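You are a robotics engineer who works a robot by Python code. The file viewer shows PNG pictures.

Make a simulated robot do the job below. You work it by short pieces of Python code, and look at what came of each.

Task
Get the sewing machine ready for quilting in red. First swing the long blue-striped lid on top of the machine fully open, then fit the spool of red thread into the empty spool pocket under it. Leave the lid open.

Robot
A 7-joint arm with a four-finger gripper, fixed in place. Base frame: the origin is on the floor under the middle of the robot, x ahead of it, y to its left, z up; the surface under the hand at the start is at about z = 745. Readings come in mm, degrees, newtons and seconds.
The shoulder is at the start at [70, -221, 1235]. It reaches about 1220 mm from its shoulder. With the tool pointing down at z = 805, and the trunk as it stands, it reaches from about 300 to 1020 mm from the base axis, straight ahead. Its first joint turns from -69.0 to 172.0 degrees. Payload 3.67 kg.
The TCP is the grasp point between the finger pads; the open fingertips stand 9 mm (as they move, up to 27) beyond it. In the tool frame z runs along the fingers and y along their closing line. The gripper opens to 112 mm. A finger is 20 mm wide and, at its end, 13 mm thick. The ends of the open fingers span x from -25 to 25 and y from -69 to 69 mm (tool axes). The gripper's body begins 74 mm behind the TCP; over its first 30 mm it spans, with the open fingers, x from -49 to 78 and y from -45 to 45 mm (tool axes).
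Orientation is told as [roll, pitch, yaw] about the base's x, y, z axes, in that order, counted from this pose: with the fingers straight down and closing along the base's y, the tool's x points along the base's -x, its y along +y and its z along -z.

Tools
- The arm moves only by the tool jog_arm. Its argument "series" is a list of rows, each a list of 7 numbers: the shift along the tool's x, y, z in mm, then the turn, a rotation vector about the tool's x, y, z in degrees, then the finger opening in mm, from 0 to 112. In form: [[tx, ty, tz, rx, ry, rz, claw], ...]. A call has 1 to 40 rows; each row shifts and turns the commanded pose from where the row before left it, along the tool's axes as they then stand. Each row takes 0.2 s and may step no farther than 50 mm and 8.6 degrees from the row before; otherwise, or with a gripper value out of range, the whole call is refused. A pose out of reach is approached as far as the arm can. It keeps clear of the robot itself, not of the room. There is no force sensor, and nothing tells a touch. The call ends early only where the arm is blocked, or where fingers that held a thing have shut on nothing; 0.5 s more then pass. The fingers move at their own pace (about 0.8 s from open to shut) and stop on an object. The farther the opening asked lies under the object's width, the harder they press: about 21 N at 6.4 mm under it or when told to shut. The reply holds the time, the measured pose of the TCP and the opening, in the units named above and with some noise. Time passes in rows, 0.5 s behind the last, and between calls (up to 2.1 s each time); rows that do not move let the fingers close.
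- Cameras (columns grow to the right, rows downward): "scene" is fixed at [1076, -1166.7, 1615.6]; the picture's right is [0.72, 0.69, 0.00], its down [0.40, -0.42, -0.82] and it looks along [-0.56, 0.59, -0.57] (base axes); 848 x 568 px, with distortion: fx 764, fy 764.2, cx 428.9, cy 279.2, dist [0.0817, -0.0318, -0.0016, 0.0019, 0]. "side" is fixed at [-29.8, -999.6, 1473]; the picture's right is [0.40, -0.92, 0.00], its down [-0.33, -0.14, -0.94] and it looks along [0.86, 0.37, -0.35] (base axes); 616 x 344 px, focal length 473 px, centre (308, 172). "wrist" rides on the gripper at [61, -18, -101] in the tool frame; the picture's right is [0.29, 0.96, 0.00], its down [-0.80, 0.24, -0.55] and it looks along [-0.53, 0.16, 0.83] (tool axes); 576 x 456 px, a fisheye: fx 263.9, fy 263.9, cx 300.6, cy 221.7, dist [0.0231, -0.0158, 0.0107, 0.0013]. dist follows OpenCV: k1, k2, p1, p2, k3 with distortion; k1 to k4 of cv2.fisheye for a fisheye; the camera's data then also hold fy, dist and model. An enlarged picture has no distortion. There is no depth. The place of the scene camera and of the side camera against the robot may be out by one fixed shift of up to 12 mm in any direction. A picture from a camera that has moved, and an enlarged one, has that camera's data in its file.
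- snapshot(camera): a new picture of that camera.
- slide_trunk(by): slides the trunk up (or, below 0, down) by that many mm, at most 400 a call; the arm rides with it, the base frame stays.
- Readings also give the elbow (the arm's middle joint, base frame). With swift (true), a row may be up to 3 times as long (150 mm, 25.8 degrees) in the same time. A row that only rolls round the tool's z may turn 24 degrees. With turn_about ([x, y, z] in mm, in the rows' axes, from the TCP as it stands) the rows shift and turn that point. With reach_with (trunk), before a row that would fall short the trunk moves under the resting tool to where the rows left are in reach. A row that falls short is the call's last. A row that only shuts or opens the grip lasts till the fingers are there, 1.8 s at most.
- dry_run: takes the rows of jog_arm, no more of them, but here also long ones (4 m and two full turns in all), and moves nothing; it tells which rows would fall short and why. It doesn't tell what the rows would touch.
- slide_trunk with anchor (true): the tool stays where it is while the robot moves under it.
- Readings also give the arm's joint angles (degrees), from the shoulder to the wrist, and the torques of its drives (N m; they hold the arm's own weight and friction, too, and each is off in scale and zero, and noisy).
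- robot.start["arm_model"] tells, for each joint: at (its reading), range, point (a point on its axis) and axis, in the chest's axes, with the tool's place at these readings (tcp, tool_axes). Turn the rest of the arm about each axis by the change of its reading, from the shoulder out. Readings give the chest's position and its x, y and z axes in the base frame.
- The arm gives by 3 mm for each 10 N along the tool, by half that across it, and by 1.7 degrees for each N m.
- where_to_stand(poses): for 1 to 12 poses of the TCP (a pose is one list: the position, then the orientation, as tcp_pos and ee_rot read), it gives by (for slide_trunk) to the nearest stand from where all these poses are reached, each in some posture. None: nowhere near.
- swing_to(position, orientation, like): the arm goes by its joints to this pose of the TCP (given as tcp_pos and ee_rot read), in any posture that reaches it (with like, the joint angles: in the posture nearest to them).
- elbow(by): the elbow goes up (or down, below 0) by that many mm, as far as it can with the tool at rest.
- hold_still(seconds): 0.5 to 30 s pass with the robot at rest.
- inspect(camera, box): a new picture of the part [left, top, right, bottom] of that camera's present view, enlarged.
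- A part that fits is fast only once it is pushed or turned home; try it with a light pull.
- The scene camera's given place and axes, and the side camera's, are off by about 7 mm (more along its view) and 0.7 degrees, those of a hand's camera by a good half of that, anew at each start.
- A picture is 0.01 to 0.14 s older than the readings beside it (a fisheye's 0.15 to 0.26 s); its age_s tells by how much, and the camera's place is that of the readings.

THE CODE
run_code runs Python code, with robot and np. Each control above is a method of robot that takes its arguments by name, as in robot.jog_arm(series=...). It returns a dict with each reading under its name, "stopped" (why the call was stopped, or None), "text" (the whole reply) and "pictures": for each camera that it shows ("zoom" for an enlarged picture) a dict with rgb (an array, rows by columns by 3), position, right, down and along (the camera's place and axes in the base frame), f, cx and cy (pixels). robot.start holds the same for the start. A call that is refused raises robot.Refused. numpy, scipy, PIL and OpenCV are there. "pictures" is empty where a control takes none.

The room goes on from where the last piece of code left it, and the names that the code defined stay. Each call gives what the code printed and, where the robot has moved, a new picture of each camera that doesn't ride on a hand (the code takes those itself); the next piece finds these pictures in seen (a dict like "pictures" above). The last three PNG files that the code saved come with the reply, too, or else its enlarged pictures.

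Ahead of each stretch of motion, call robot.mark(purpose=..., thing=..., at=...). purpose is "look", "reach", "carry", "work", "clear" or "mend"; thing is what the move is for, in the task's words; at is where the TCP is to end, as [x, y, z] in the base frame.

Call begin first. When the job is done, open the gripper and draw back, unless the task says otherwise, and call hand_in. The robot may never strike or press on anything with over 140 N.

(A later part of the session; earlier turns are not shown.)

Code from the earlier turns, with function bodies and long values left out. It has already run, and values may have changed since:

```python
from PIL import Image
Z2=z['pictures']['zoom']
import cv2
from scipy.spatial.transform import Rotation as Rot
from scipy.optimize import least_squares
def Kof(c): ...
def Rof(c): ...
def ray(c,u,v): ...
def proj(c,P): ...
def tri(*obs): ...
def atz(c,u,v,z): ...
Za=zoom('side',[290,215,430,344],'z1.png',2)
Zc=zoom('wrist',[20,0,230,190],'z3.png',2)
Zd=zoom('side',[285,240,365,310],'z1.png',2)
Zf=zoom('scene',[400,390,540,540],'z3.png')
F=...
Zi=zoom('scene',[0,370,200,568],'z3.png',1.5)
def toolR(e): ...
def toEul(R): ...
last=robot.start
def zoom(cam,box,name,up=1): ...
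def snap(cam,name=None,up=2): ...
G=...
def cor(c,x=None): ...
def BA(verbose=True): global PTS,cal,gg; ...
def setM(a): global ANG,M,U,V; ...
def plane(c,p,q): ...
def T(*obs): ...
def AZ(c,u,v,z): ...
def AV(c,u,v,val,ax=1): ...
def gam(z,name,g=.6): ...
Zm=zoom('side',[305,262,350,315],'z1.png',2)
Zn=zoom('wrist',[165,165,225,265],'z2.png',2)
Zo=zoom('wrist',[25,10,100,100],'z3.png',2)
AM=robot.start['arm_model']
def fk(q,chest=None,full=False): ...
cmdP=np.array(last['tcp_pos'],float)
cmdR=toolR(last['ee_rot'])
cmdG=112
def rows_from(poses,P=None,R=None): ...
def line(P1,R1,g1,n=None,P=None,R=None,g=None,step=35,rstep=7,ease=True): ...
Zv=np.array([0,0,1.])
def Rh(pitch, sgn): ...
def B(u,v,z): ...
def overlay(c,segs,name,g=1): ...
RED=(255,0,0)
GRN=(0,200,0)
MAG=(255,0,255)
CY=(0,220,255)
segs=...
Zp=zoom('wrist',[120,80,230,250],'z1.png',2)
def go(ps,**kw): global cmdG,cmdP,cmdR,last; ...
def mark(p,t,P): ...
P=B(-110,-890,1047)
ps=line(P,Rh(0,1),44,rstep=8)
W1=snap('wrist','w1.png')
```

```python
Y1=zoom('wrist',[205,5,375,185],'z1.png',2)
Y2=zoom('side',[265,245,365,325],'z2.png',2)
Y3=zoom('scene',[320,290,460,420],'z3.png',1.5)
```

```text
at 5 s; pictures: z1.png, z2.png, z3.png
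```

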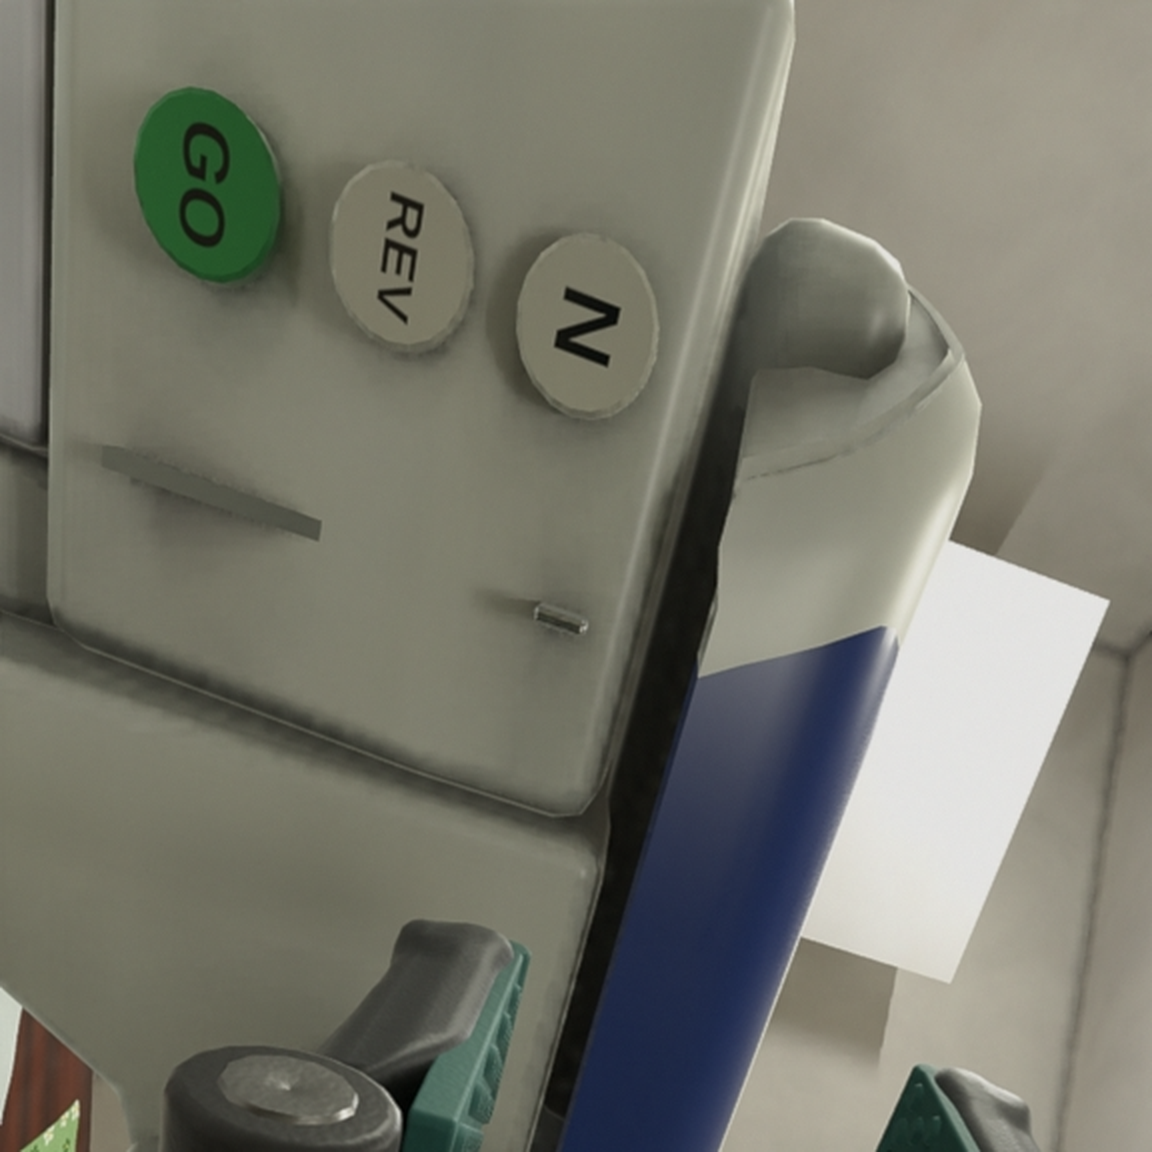

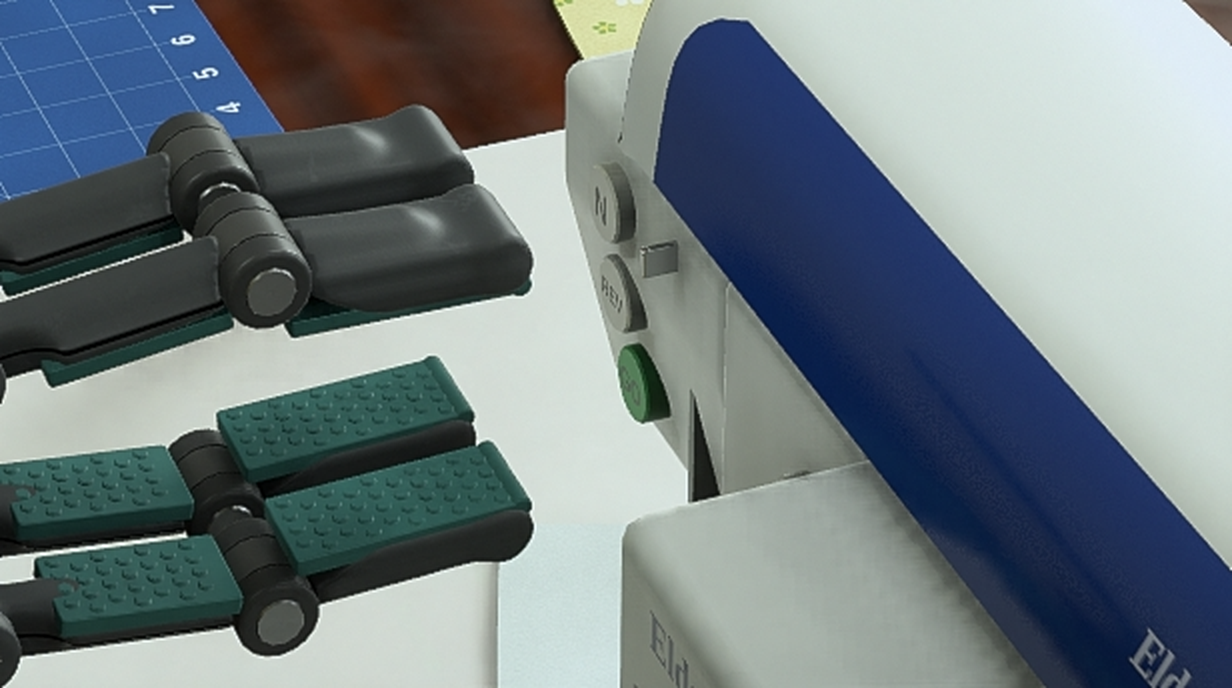

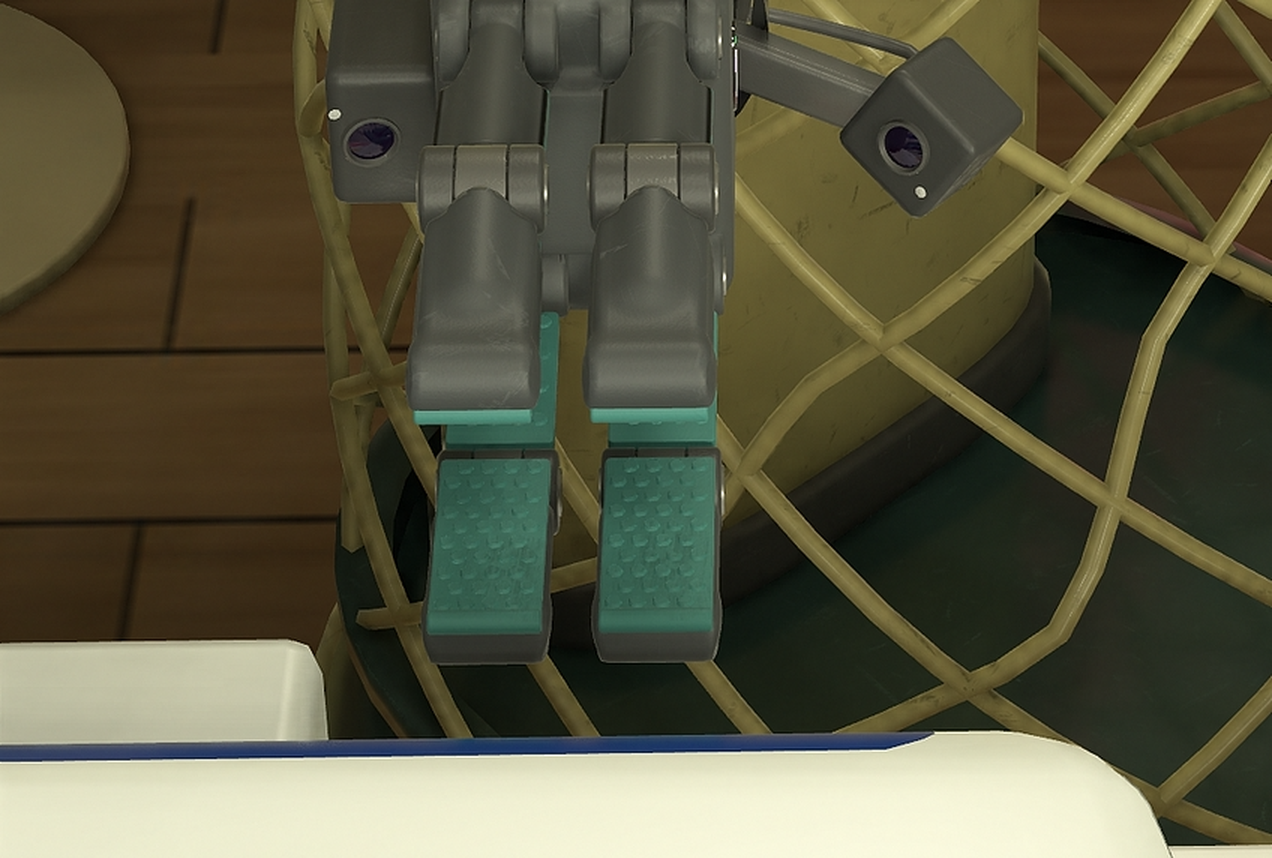

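```python
F['N']=[(Y1,587,327),(Zm,431,86),(Zn,746,714)]
F['GO']=[(Y1,204,186),(Zm,476,366),(Zn,794,581)]
F['REV']=[(Y1,398,258),(Zm,449,226),(Zn,774,647)]
F['stripeBL']=[(Y1,697,678),(Zm,511,53),(Zn,574,655)]
F['slot']=[(Y1,321,521),(Zm,568,367),(Zn,654,512)]
F['stripeTR']=[(Zo,231,680),(Zi,158,181)]
F['lidcorner']=[(Zd,522,210),(Zn,662,745),(Y1,737,482)]
F['ruler_corner']=[(Zp,606,27),(W1,135,555)]
del F['ruler_corner']
def kn(g,gap):
    L=np.hypot(g[1]-g[4],g[2]-g[5]); y=g[1]-(112.2-gap)/2; z=g[5]+np.sqrt(L*L-(y-g[4])**2); return y,z
def capf(sx,sy,gap): return lambda g:[sx*g[0],sy*kn(g,gap)[0],kn(g,gap)[1]]
def tipf(sx,i,sy,gap): return lambda g:[sx*g[i],sy*(g[11]-(112.2-gap)/2),g[12]+kn(g,gap)[1]-g[2]]
gp=43.6
G+= [(Y2,273,292,capf(-1,1,gp)),(Y2,281,626,capf(-1,-1,gp)),(Y1,288,1085,capf(1,-1,gp)),(W1,824,447,capf(1,1,gp)),
(Y2,434,356,tipf(1,9,-1,gp)),(Y2,473,415,tipf(1,10,-1,gp)),(Y2,490,442,tipf(-1,10,-1,gp)),(Y2,531,503,tipf(-1,9,-1,gp)),
(Y3,712,628,tipf(1,9,-1,gp)),(Y3,600,628,tipf(1,10,-1,gp)),(Y3,542,629,tipf(-1,10,-1,gp)),(Y3,428,629,tipf(-1,9,-1,gp)),
(Y3,708,420,tipf(1,9,1,gp)),(Y3,591,421,tipf(1,10,1,gp)),(Y3,532,422,tipf(-1,10,1,gp)),(Y3,414,423,tipf(-1,9,1,gp)),(Y1,526,947,tipf(1,9,-1,gp)),(Y1,917,1066,tipf(1,9,1,gp))]
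BA(False)
for k in PTS: print(k,M@PTS[k],tri(*[(cor(c),u,v) for c,u,v in F[k]])[1])
# vertical edge of the body piece
def vert(c,p,q):
    o,n,_,_=plane(c,p,q); return M@o,M@n
pl=[vert(Zm,(622,215),(616,520)),vert(Zn,(538,397),(686,205)),vert(Y1,(10,652),(585,857))]
for z in (1020,980,950):
    A=np.array([n[:2] for o,n in pl]);b=np.array([n@o-n[2]*z for o,n in pl]);print(z,np.linalg.lstsq(A,b,rcond=None)[:2])
print('top corner',T((Zm,626,208),(Y1,590,866)))
print('guide tip',T((Zm,496,153),(Zn,631,592),(Y1,586,627)))
for nm,pp,v in [('lip',[(697,678),(640,870),(562,1150)],-972.5),('body top',[(597,880),(530,1150),(608,770)],-978)]:
    print(nm,[AV(Y1,*p,v) for p in pp])
print('tip tool',tipf(1,9,-1,gp)(gg))
```

```text
[[-5.4   4.97  3.44  0.7   0.61  0.26]
 [10.06  4.06  9.01 -0.08 -0.31  0.23]
 [ 3.48 -1.46  4.14  0.41 -0.66 -0.04]] [ 26.69  69.25 -40.78  26.86  27.58 -78.55  18.89  40.18 -87.61  24.98   4.99  57.23   8.54] rms 0.7157360974533938 3.6263863933149265
spool [ 222.37 -966.55  881.43] [0.1, 0.6, 0.5]
tape1 [ -201.28 -1033.07  1070.64] [0.0, 0.0]
tape2 [ -210.63 -1032.95  1070.93] [0.1, 0.1]
tape3 [ -181.47 -1092.01  1056.92] [0.8, 0.8]
tape4 [ -175.6  -1086.59  1062.47] [0.1, 0.1]
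mat [ 334.36 -754.14  749.19] [0.1, 0.5, 0.5]
N [ -27.8  -973.93 1013.02] [0.3, 0.3, 0.1]
GO [ -28.15 -981.24  965.85] [0.1, 0.4, 0.3]
lidcorner [ -37.25 -974.09 1034.36] [0.2, 0.6, 0.7]
stripeBL [ -58.81 -972.69 1036.83] [0.0, 0.2, 0.2]
E [-246.34 -979.87 1055.5 ] [0.6, 0.6]
e [-283.36 -980.09 1054.47] [0.6, 0.6]
y1 [  584.44 -1186.76   747.71] [0.1, 0.1]
y2 [  555.63 -1384.81   747.65] [0.2, 0.2]
b1 [  678.92 -1153.55   747.69] [0.6, 0.6]
b2 [  613.51 -1156.14   747.62] [0.4, 0.4]
fab [  91.65 -995.95  843.33] [0.0, 0.0]
mat0 [ 356.19 -765.82  749.23] [0.4, 0.1, 0.3]
matfar [  791.15 -1040.5    749.2 ] [0.0, 0.0]
rulend [ 257.49 -812.3   841.47] [0.4, 0.1, 0.3]
r15 [ 110.85 -797.63  841.46] [0.1, 0.0, 0.1]
r20 [  60.9  -797.89  841.47] [0.3, 0.6, 0.3]
REV [ -27.98 -976.86  989.85] [0.3, 0.2, 0.4]
slot [ -56.86 -982.46  983.32] [0.2, 0.3, 0.5]
stripeTR [-458.69 -994.41 1066.15] [0.2, 0.2]
1020 (array([ -86.07, -977.17]), array([0.12]))
980 (array([ -85.39, -977.89]), array([0.2]))
950 (array([ -84.89, -978.42]), array([1.08]))
top corner (array([ -87.68, -977.11, 1029.4 ]), [0.2, 0.2])
guide tip (array([ -57.72, -970.33, 1020.61]), [1.0, 1.3, 0.6])
lip [array([ -58.77, -972.5 , 1036.79]), array([ -84.82, -972.5 , 1036.67]), array([-132.05, -972.5 , 1037.26])]
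body top [array([ -89.42, -978.  , 1031.16]), array([-136.42, -978.  , 1032.29]), array([ -74.17, -978.  , 1028.53])]
tip tool [np.float64(24.983498166897622), np.float64(-22.932670083240758), np.float64(26.52806539817984)]
at 5 s; pictures: none, as the robot has not moved
```

```python
TIP=np.array([0,-22.2,26.5])
def tippose(u,v,z,pitch):
    R=Rh(pitch,1); return B(u,v,z)-R@TIP,R
Pa,Ra=tippose(-110,-962,1031.5,8); Pb,Rb=tippose(-110,-976.3,1032.5,8)
ps=line(Pa,Ra,44,n=3)+line(Pb,Rb,44,n=3,P=Pa,R=Ra,g=44)
mark('reach','blue-striped lid',Pb)
go(ps)
Y4=zoom('wrist',[220,90,340,210],'z1.png',2)
Y5=zoom('side',[300,260,360,315],'z2.png',2)
```

```text
t: 6.9
tcp_pos: [597.6, -748.7, 1058.7]
ee_rot: [82.2, 0.1, -134.9]
finger_gap: 43.4
joint angles: [148.5, 39.9, -31.5, 122.5, -1.8, 72.3, 79.1]
joint torques: [29.3, -29.95, 5.58, -8.07, -0.39, 2.23, 0.29]
elbow: [299.8, -569.0, 1550.5]
joints allow a turn about the tool's z of: [120.0, -360.0]
trunk travel left (down, up): [-683.0, 157.0]
chest position: [0.4, -1.1, 1235.4]
chest axes: [[1.0, 0.0, -0.0001], [0.0, 1.0, 0.0006], [0.0001, -0.0006, 1.0]]
meas uvz [-108.51 -951.79 1058.7 ] cmd [-110.   -953.15 1058.17] rot err [-0.2   0.01  0.1 ]
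at 7 s; pictures: scene, side, z1.png, z2.png
```

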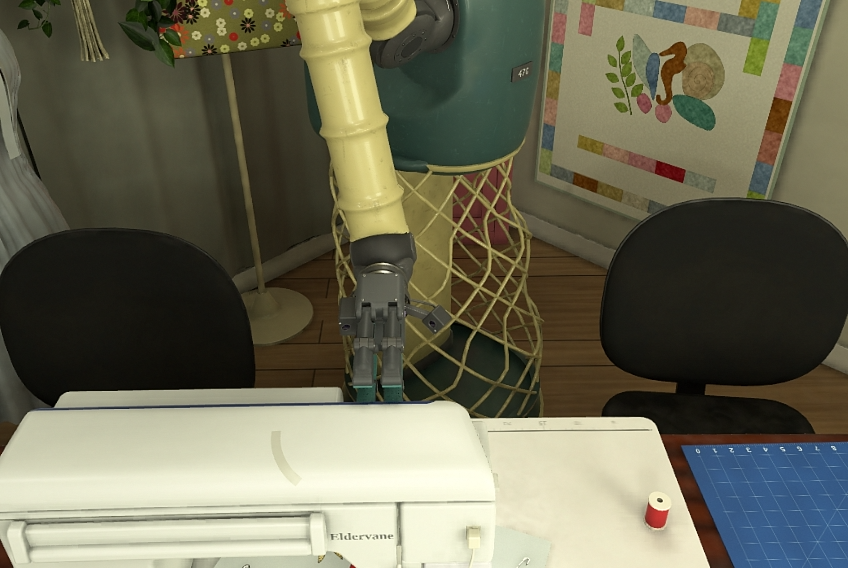

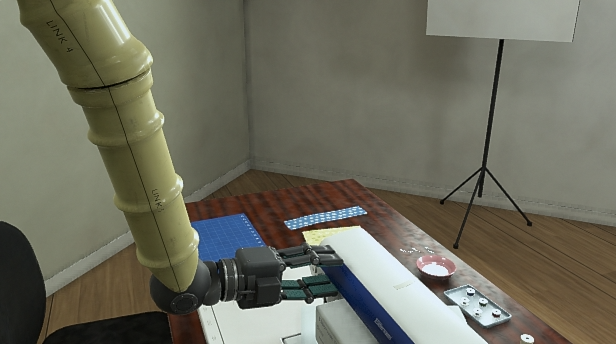

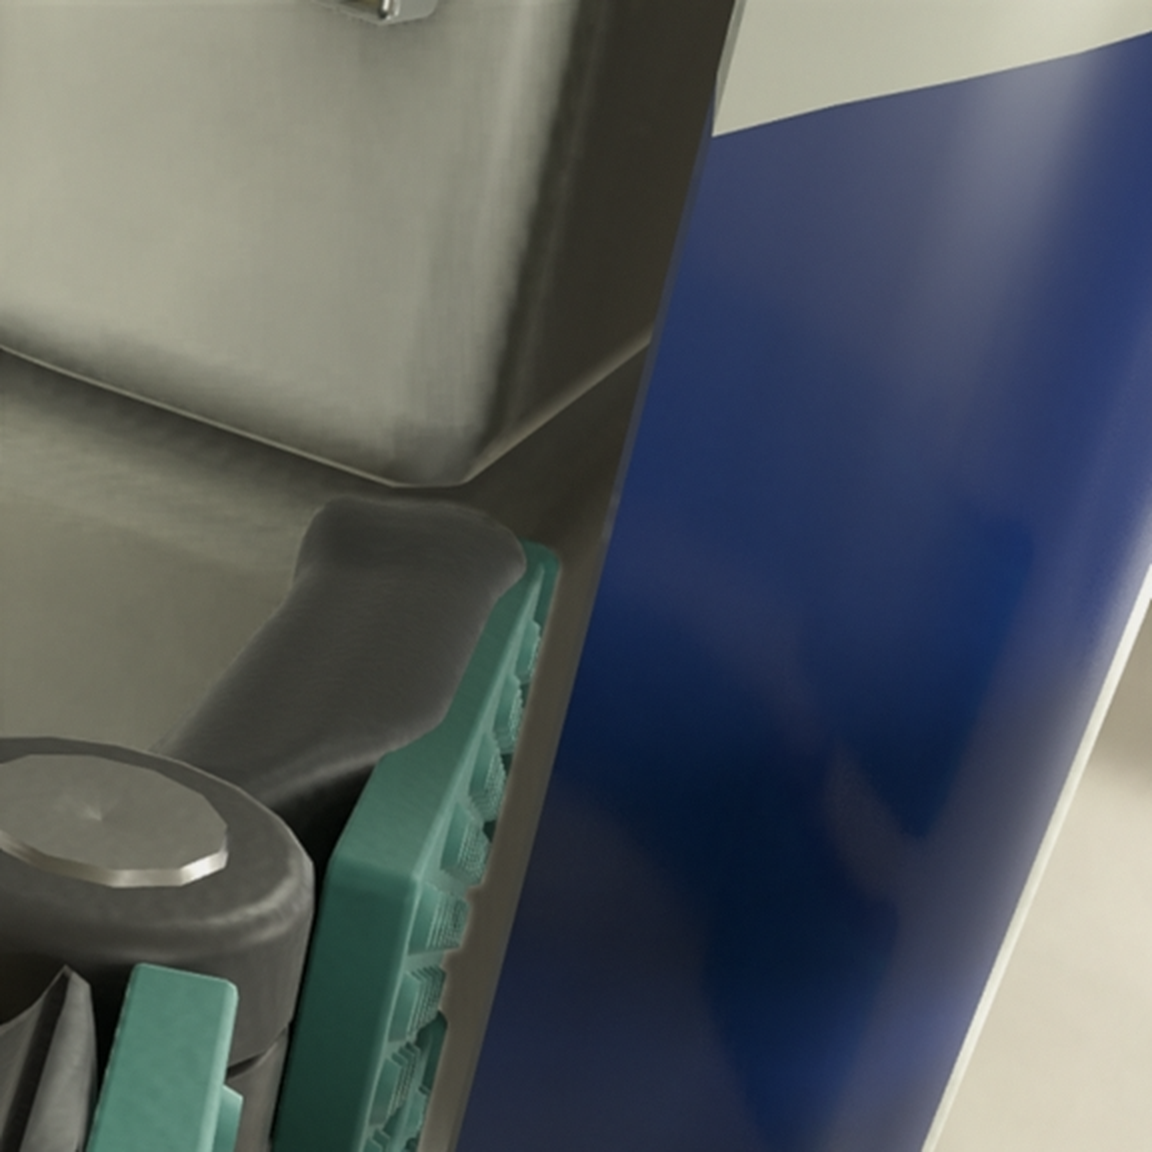

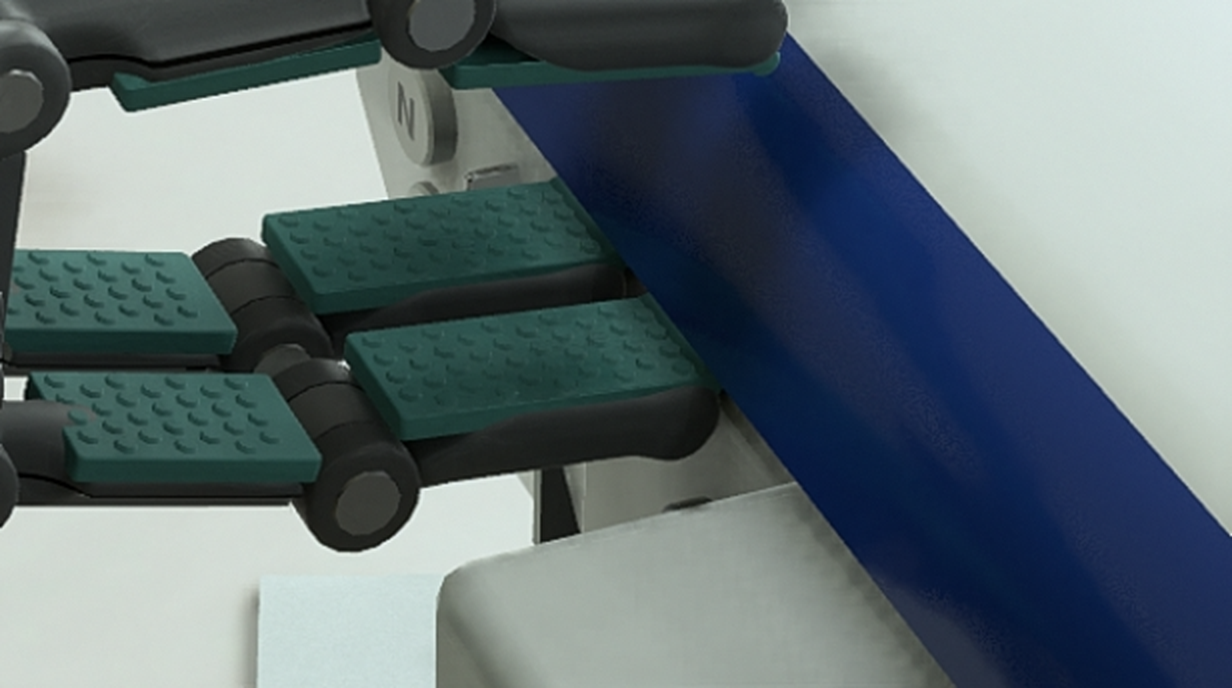

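```python
H=np.array([-1093.,1034.]);LIP=np.array([-972.6,1036.8])
def lidpt(p,th):
    a=np.radians(th);d=np.array(p)-H;return H+[d[0]*np.cos(a)-d[1]*np.sin(a),d[0]*np.sin(a)+d[1]*np.cos(a)]
def hook(th,e,pitch):
    l=lidpt(LIP,th);a=np.radians(pitch);t=l+e*np.array([-np.cos(a),-np.sin(a)]);return (*tippose(-110,t[0],t[1],pitch),44)
ps=[(*tippose(-110,v,z,8),44) for v,z in [(-978.3,1035.5),(-979.5,1038.5),(-981,1042),(-983,1046)]]
ps+=[hook(th,e,p) for th,e,p in [(8,11,8),(12,12,7.5),(17,12,7),(23,12,6),(29,12,5),(33,12,5)]]
mark('work','blue-striped lid',ps[-1][0])
go(ps)
W2=snap('wrist','w1.png')
Y6=zoom('side',[290,200,450,344],'z2.png',2)
Y7=zoom('scene',[280,330,540,540],'z3.png',1.5)
```

```text
t: 9.4
tcp_pos: [616.3, -770.4, 1124.9]
ee_rot: [84.8, 0.1, -134.8]
finger_gap: 43.4
joint angles: [153.5, 36.2, -33.9, 120.6, -1.3, 67.7, 79.4]
joint torques: [28.28, -32.0, 6.9, -9.44, -0.64, 2.12, 0.35]
elbow: [280.1, -543.8, 1586.4]
joints allow a turn about the tool's z of: [110.0, -360.0]
trunk travel left (down, up): [-683.0, 157.0]
chest position: [0.6, -1.3, 1235.1]
chest axes: [[1.0, 0.0, -0.0003], [0.0, 1.0, 0.0008], [0.0003, -0.0008, 1.0]]
meas uvz [-110.68 -980.35 1124.9 ] cmd [-110.   -981.04 1125.3 ] rot err [0.2  0.11 0.09]
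at 9 s; pictures: scene, side, w1.png, z2.png, z3.png
```

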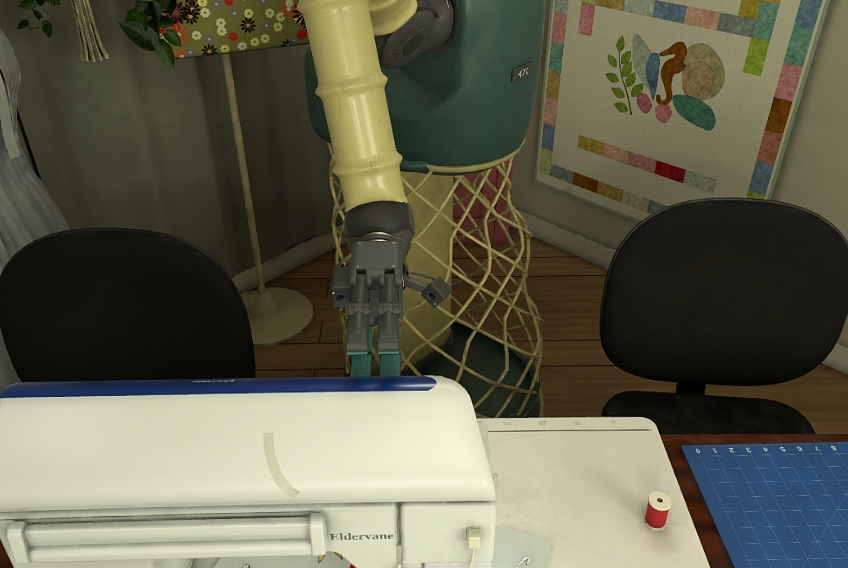

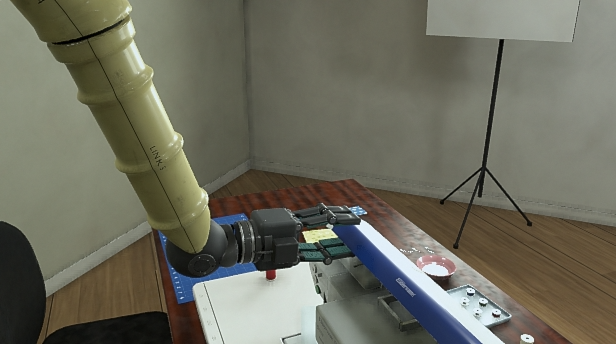

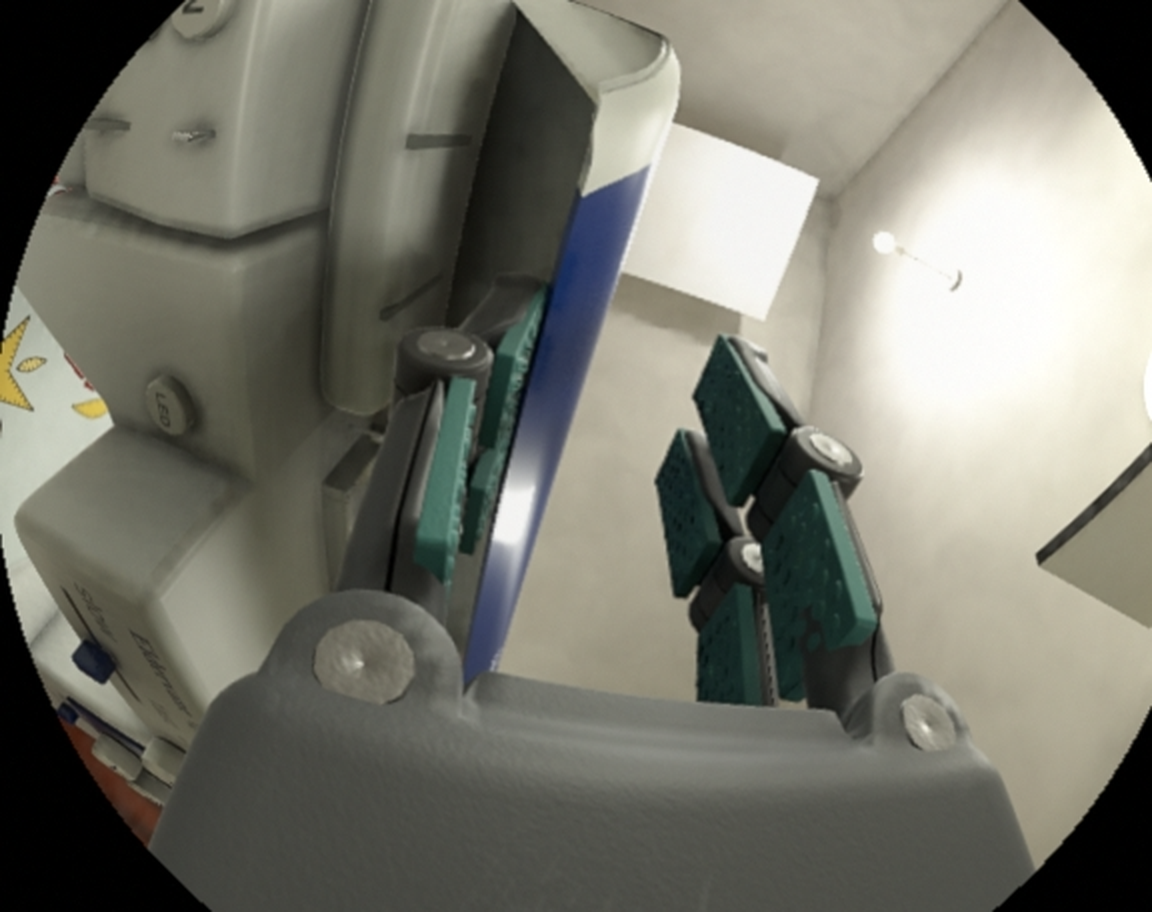

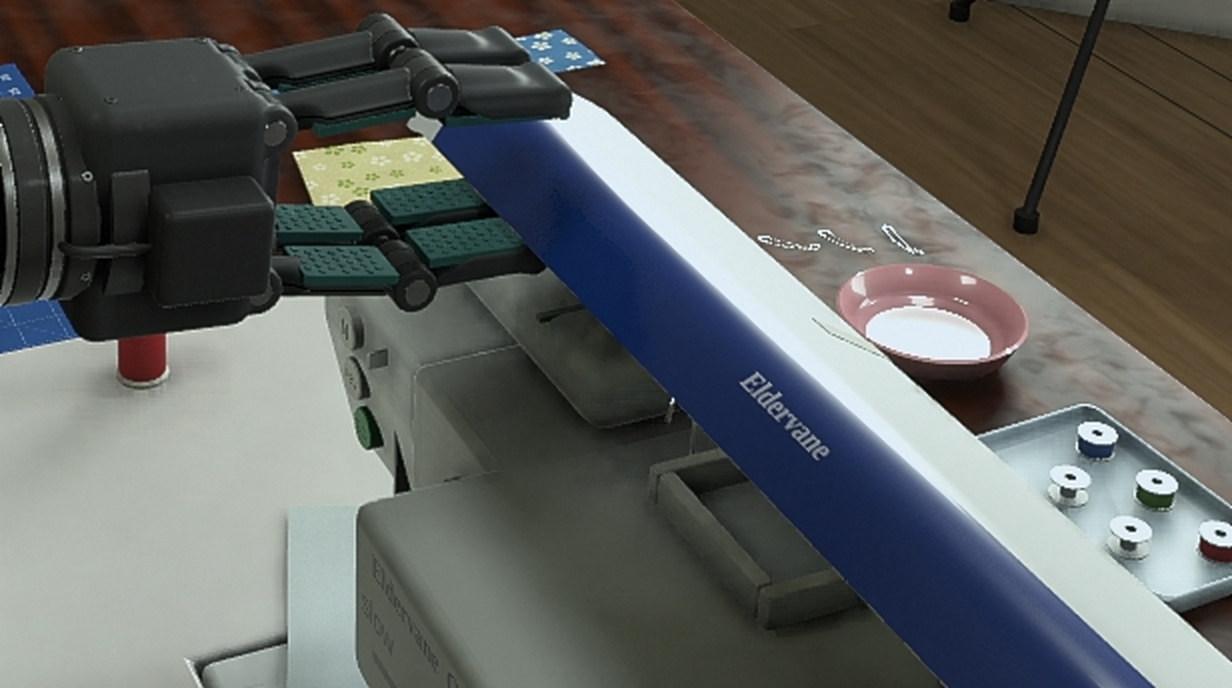

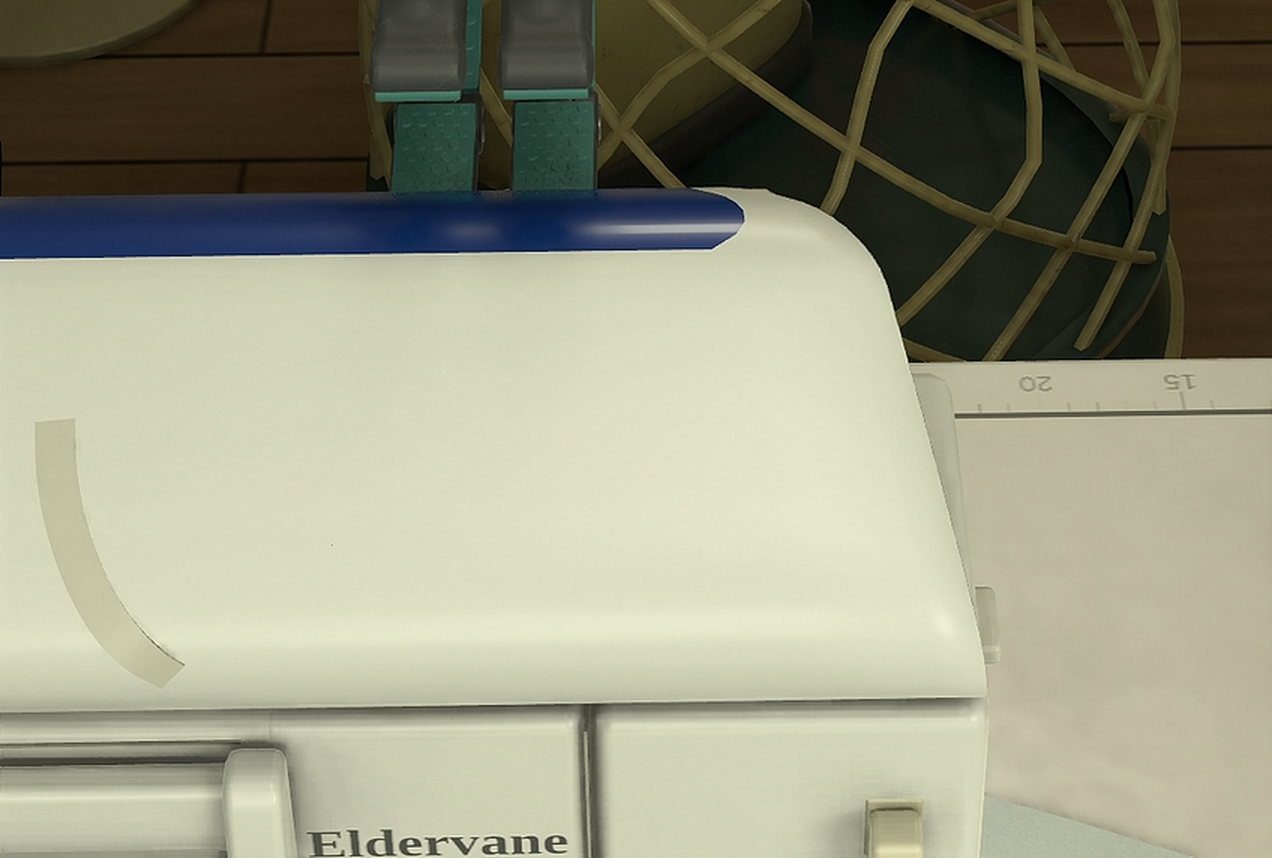

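```python
Y8=zoom('wrist',[240,20,350,170],'z1.png',2); gam(Y8,'z1.png',.6)
now={'tape1':T((Y6,811,319),(Y7,75,419)),'tape2':T((Y6,830,335),(Y7,36,421)),'stripeBL':T((Y6,432,140),(W2,582,195),(Y7,686,188))}
for k in now: print(k,M@PTS[k],now[k])
def fit(x):
    a=np.radians(x[2]);Q=np.array([[np.cos(a),-np.sin(a)],[np.sin(a),np.cos(a)]]);r=[]
    def mv(k):
        p=M@PTS[k];return np.r_[p[0],x[:2]+Q@(p[1:]-x[:2])]
    for k in now: r+=list(mv(k)[1:]-now[k][0][1:])
    for k,c,uv in [('tape3',Y7,(163,688)),('tape4',Y7,(185,664)),('E',Y6,(748,381)),('e',Y6,(823,452))]:
        o,d=ray(cor(c),*uv); r+=list(np.cross(M.T@mv(k)-o,d))
    return r
s=least_squares(fit,[-1093,1034,33]);print(s.x,s.fun)
```

```text
tape1 [ -201.28 -1033.07  1070.64] (array([ -201.36, -1061.73,  1098.19]), [0.1, 0.1])
tape2 [ -210.63 -1032.95  1070.93] (array([ -210.5 , -1062.3 ,  1097.87]), [0.3, 0.3])
stripeBL [ -58.81 -972.69 1036.83] (array([ -60.26, -993.59, 1104.88]), [1.1, 1.3, 1.0])
[-1090.64  1038.61    35.13] [-0.26 -0.25  0.24  0.37  0.44  0.15  0.88  0.38 -0.48  0.21 -0.04 -0.18 -0.01  0.72  0.2  -0.45 -0.43 -0.75]
at 9 s; pictures: z1.png
```

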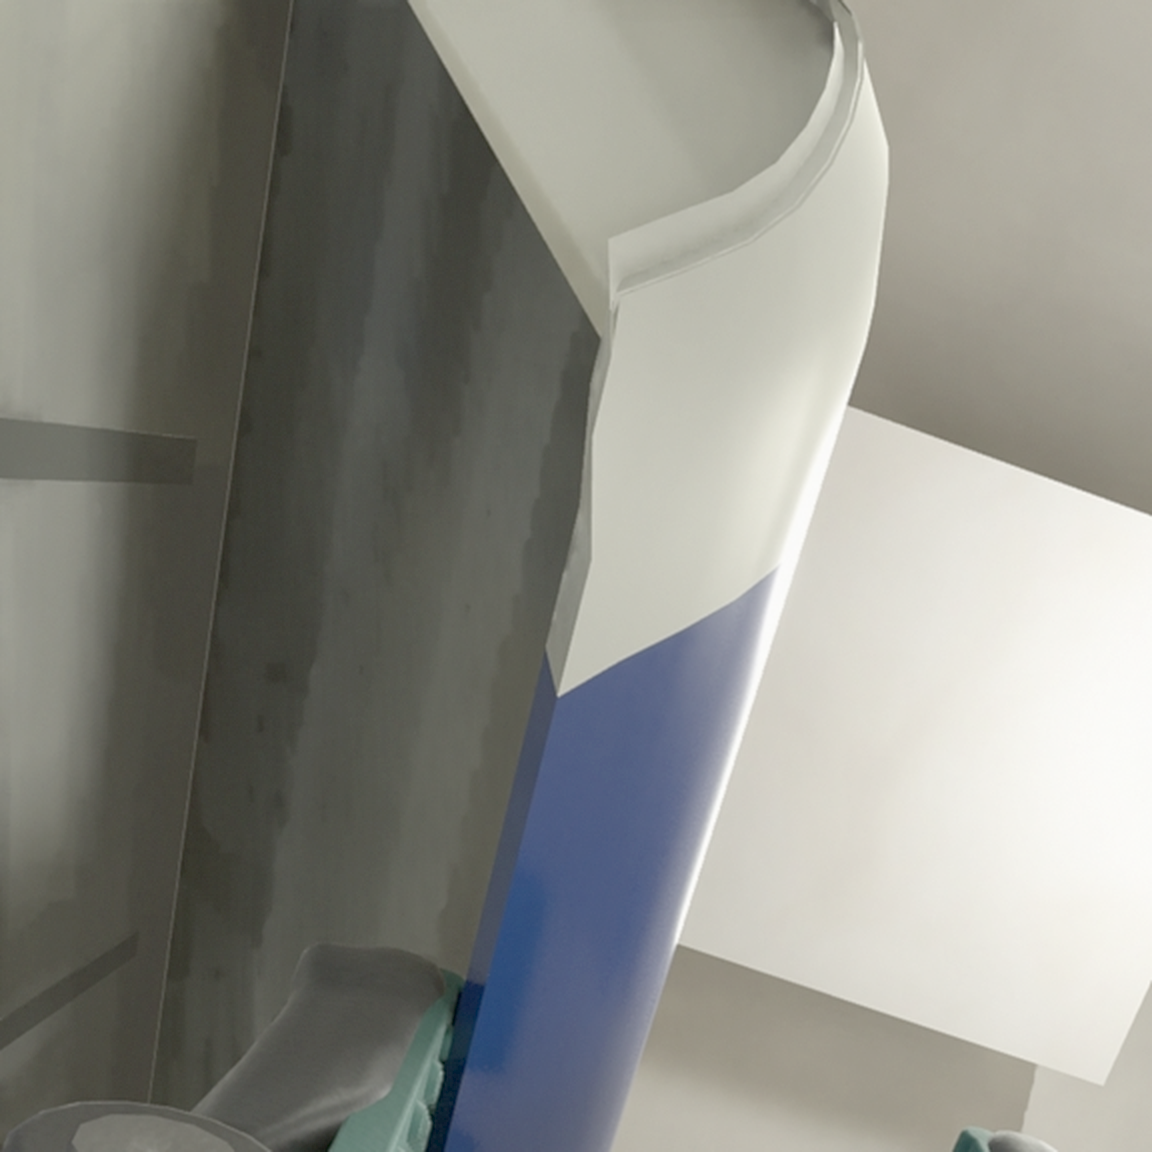

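```python
H=np.array([-1090.6,1038.6])
def push(th,a,b,pitch):
    t=lidpt(H+[a,b],th);return (*tippose(-110,t[0],t[1],pitch),44)
ps=[push(*x) for x in [(38,101,7,5),(44,99,12,4),(51,97,17,3),(58,95,22,3),(66,93,24,4),(74,93,24,6),(81,93,24,8),(85,93,24,9)]]
print([ (M@p[0]).round(0) for p in ps])
d=robot.dry_run(series=rows_from(ps))['text'];print(d)
if d.startswith('every'):
    mark('work','blue-striped lid',ps[-1][0])
    go(ps)
    W3=snap('wrist','w1.png')
    Y9=zoom('side',[330,200,530,344],'z2.png',2)
    Y10=zoom('scene',[200,350,540,568],'z3.png',1.5)
```

```text
[array([-110., -991., 1131.]), array([ -110., -1003.,  1140.]), array([ -110., -1017.,  1148.]), array([ -110., -1034.,  1154.]), array([ -110., -1050.,  1157.]), array([ -110., -1064.,  1159.]), array([ -110., -1077.,  1160.]), array([ -110., -1084.,  1159.])]
every row is in reach
t: 11.4
tcp_pos: [689.7, -842.0, 1160.2]
ee_rot: [80.9, -0.2, -134.8]
finger_gap: 43.4
joint angles: [152.0, 35.5, -32.4, 106.5, 1.1, 50.4, 78.8]
joint torques: [31.33, -32.36, 6.49, -13.0, -0.7, 2.14, 0.26]
elbow: [289.2, -537.8, 1586.8]
joints allow a turn about the tool's z of: [130.0, -360.0]
trunk travel left (down, up): [-683.0, 157.0]
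chest position: [0.5, -1.4, 1235.3]
chest axes: [[1.0, 0.0, -0.0003], [0.0, 1.0, 0.0008], [0.0003, -0.0008, 1.0]]
meas uvz [ -109.58 -1082.89  1160.2 ] cmd [ -110.   -1083.7   1159.41] rot err [ 0.1   0.07 -0.21]
at 11 s; pictures: scene, side, w1.png, z2.png, z3.png
```

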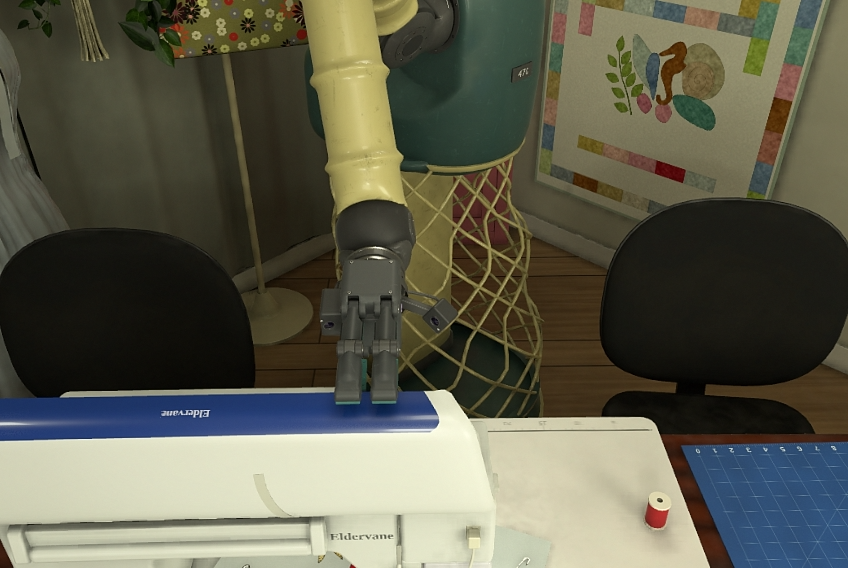

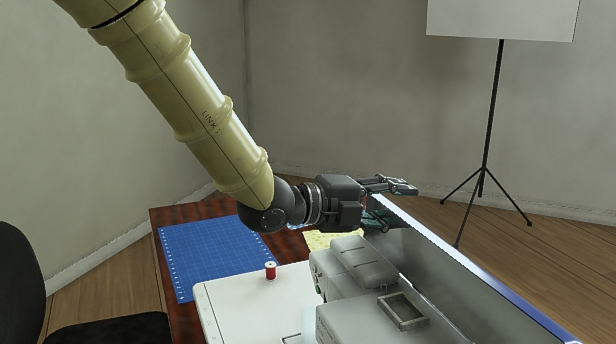

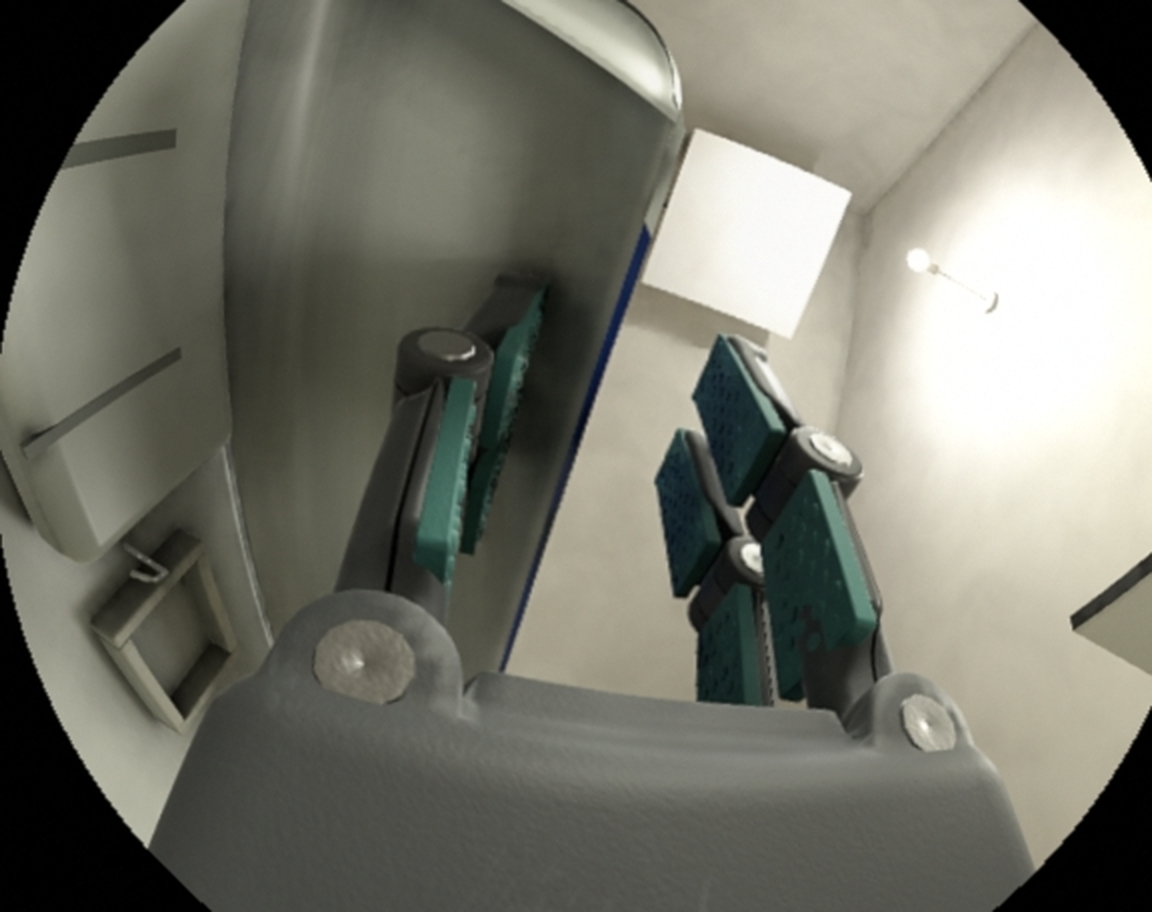

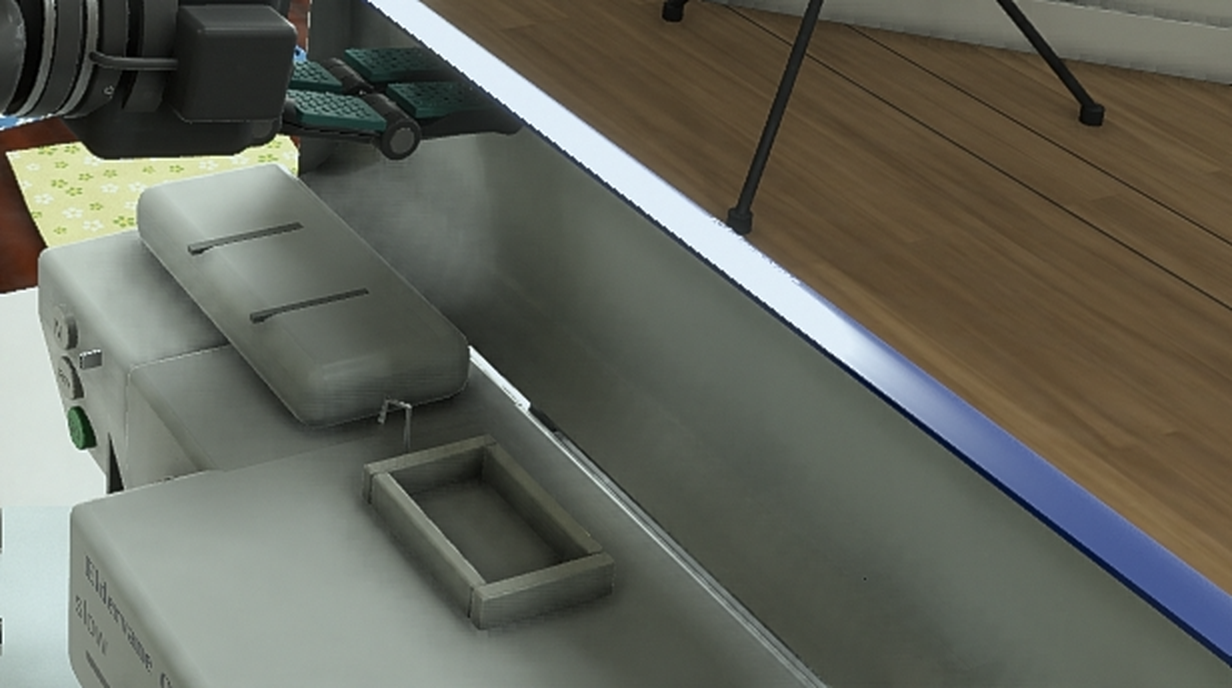

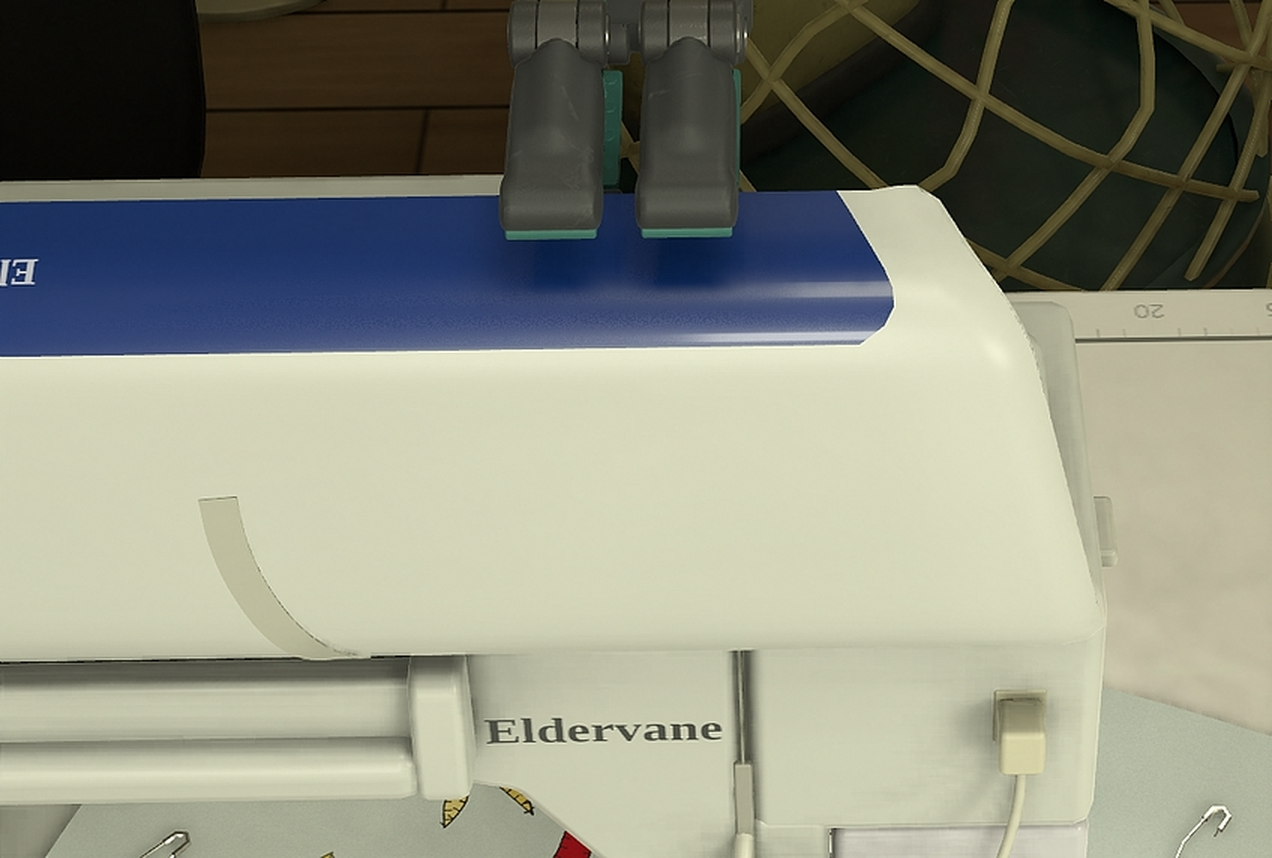

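```python
def lidang(k,c,u,v):
    p=M@PTS[k];o,d=ray(cor(c),u,v)
    f=lambda x:np.cross(M.T@np.r_[p[0],lidpt(p[1:],x[0])]-o,d)
    s=least_squares(f,[85.]);return round(s.x[0],2),round(np.linalg.norm(s.fun),2)
print(lidang('stripeBL',Y10,836,191),lidang('tape1',Y10,237,496),lidang('tape2',Y10,199,499))
def stripe_rows(c,cols=(100,300,400)):
    im=c['rgb'].astype(float);out=[]
    for x in cols:
        s=im[:,x-10:x+10].mean(1);m=(s[:,2]-s[:,0]>25);y=np.where(m)[0];out.append((y.min(),y.max()))
    return out
print(stripe_rows(Y10))
P1=zoom('wrist',[30,250,135,380],'z1.png',2);gam(P1,'z1.png',.8)
P2=zoom('side',[370,278,440,338],'z2.png',2);gam(P2,'z2.png',.7)
```

```text
(np.float64(81.24), np.float64(1.93)) (np.float64(81.15), np.float64(0.75)) (np.float64(81.53), np.float64(0.16))
[(np.int64(201), np.int64(354)), (np.int64(198), np.int64(350)), (np.int64(197), np.int64(349))]
at 11 s; pictures: z1.png, z2.png
```

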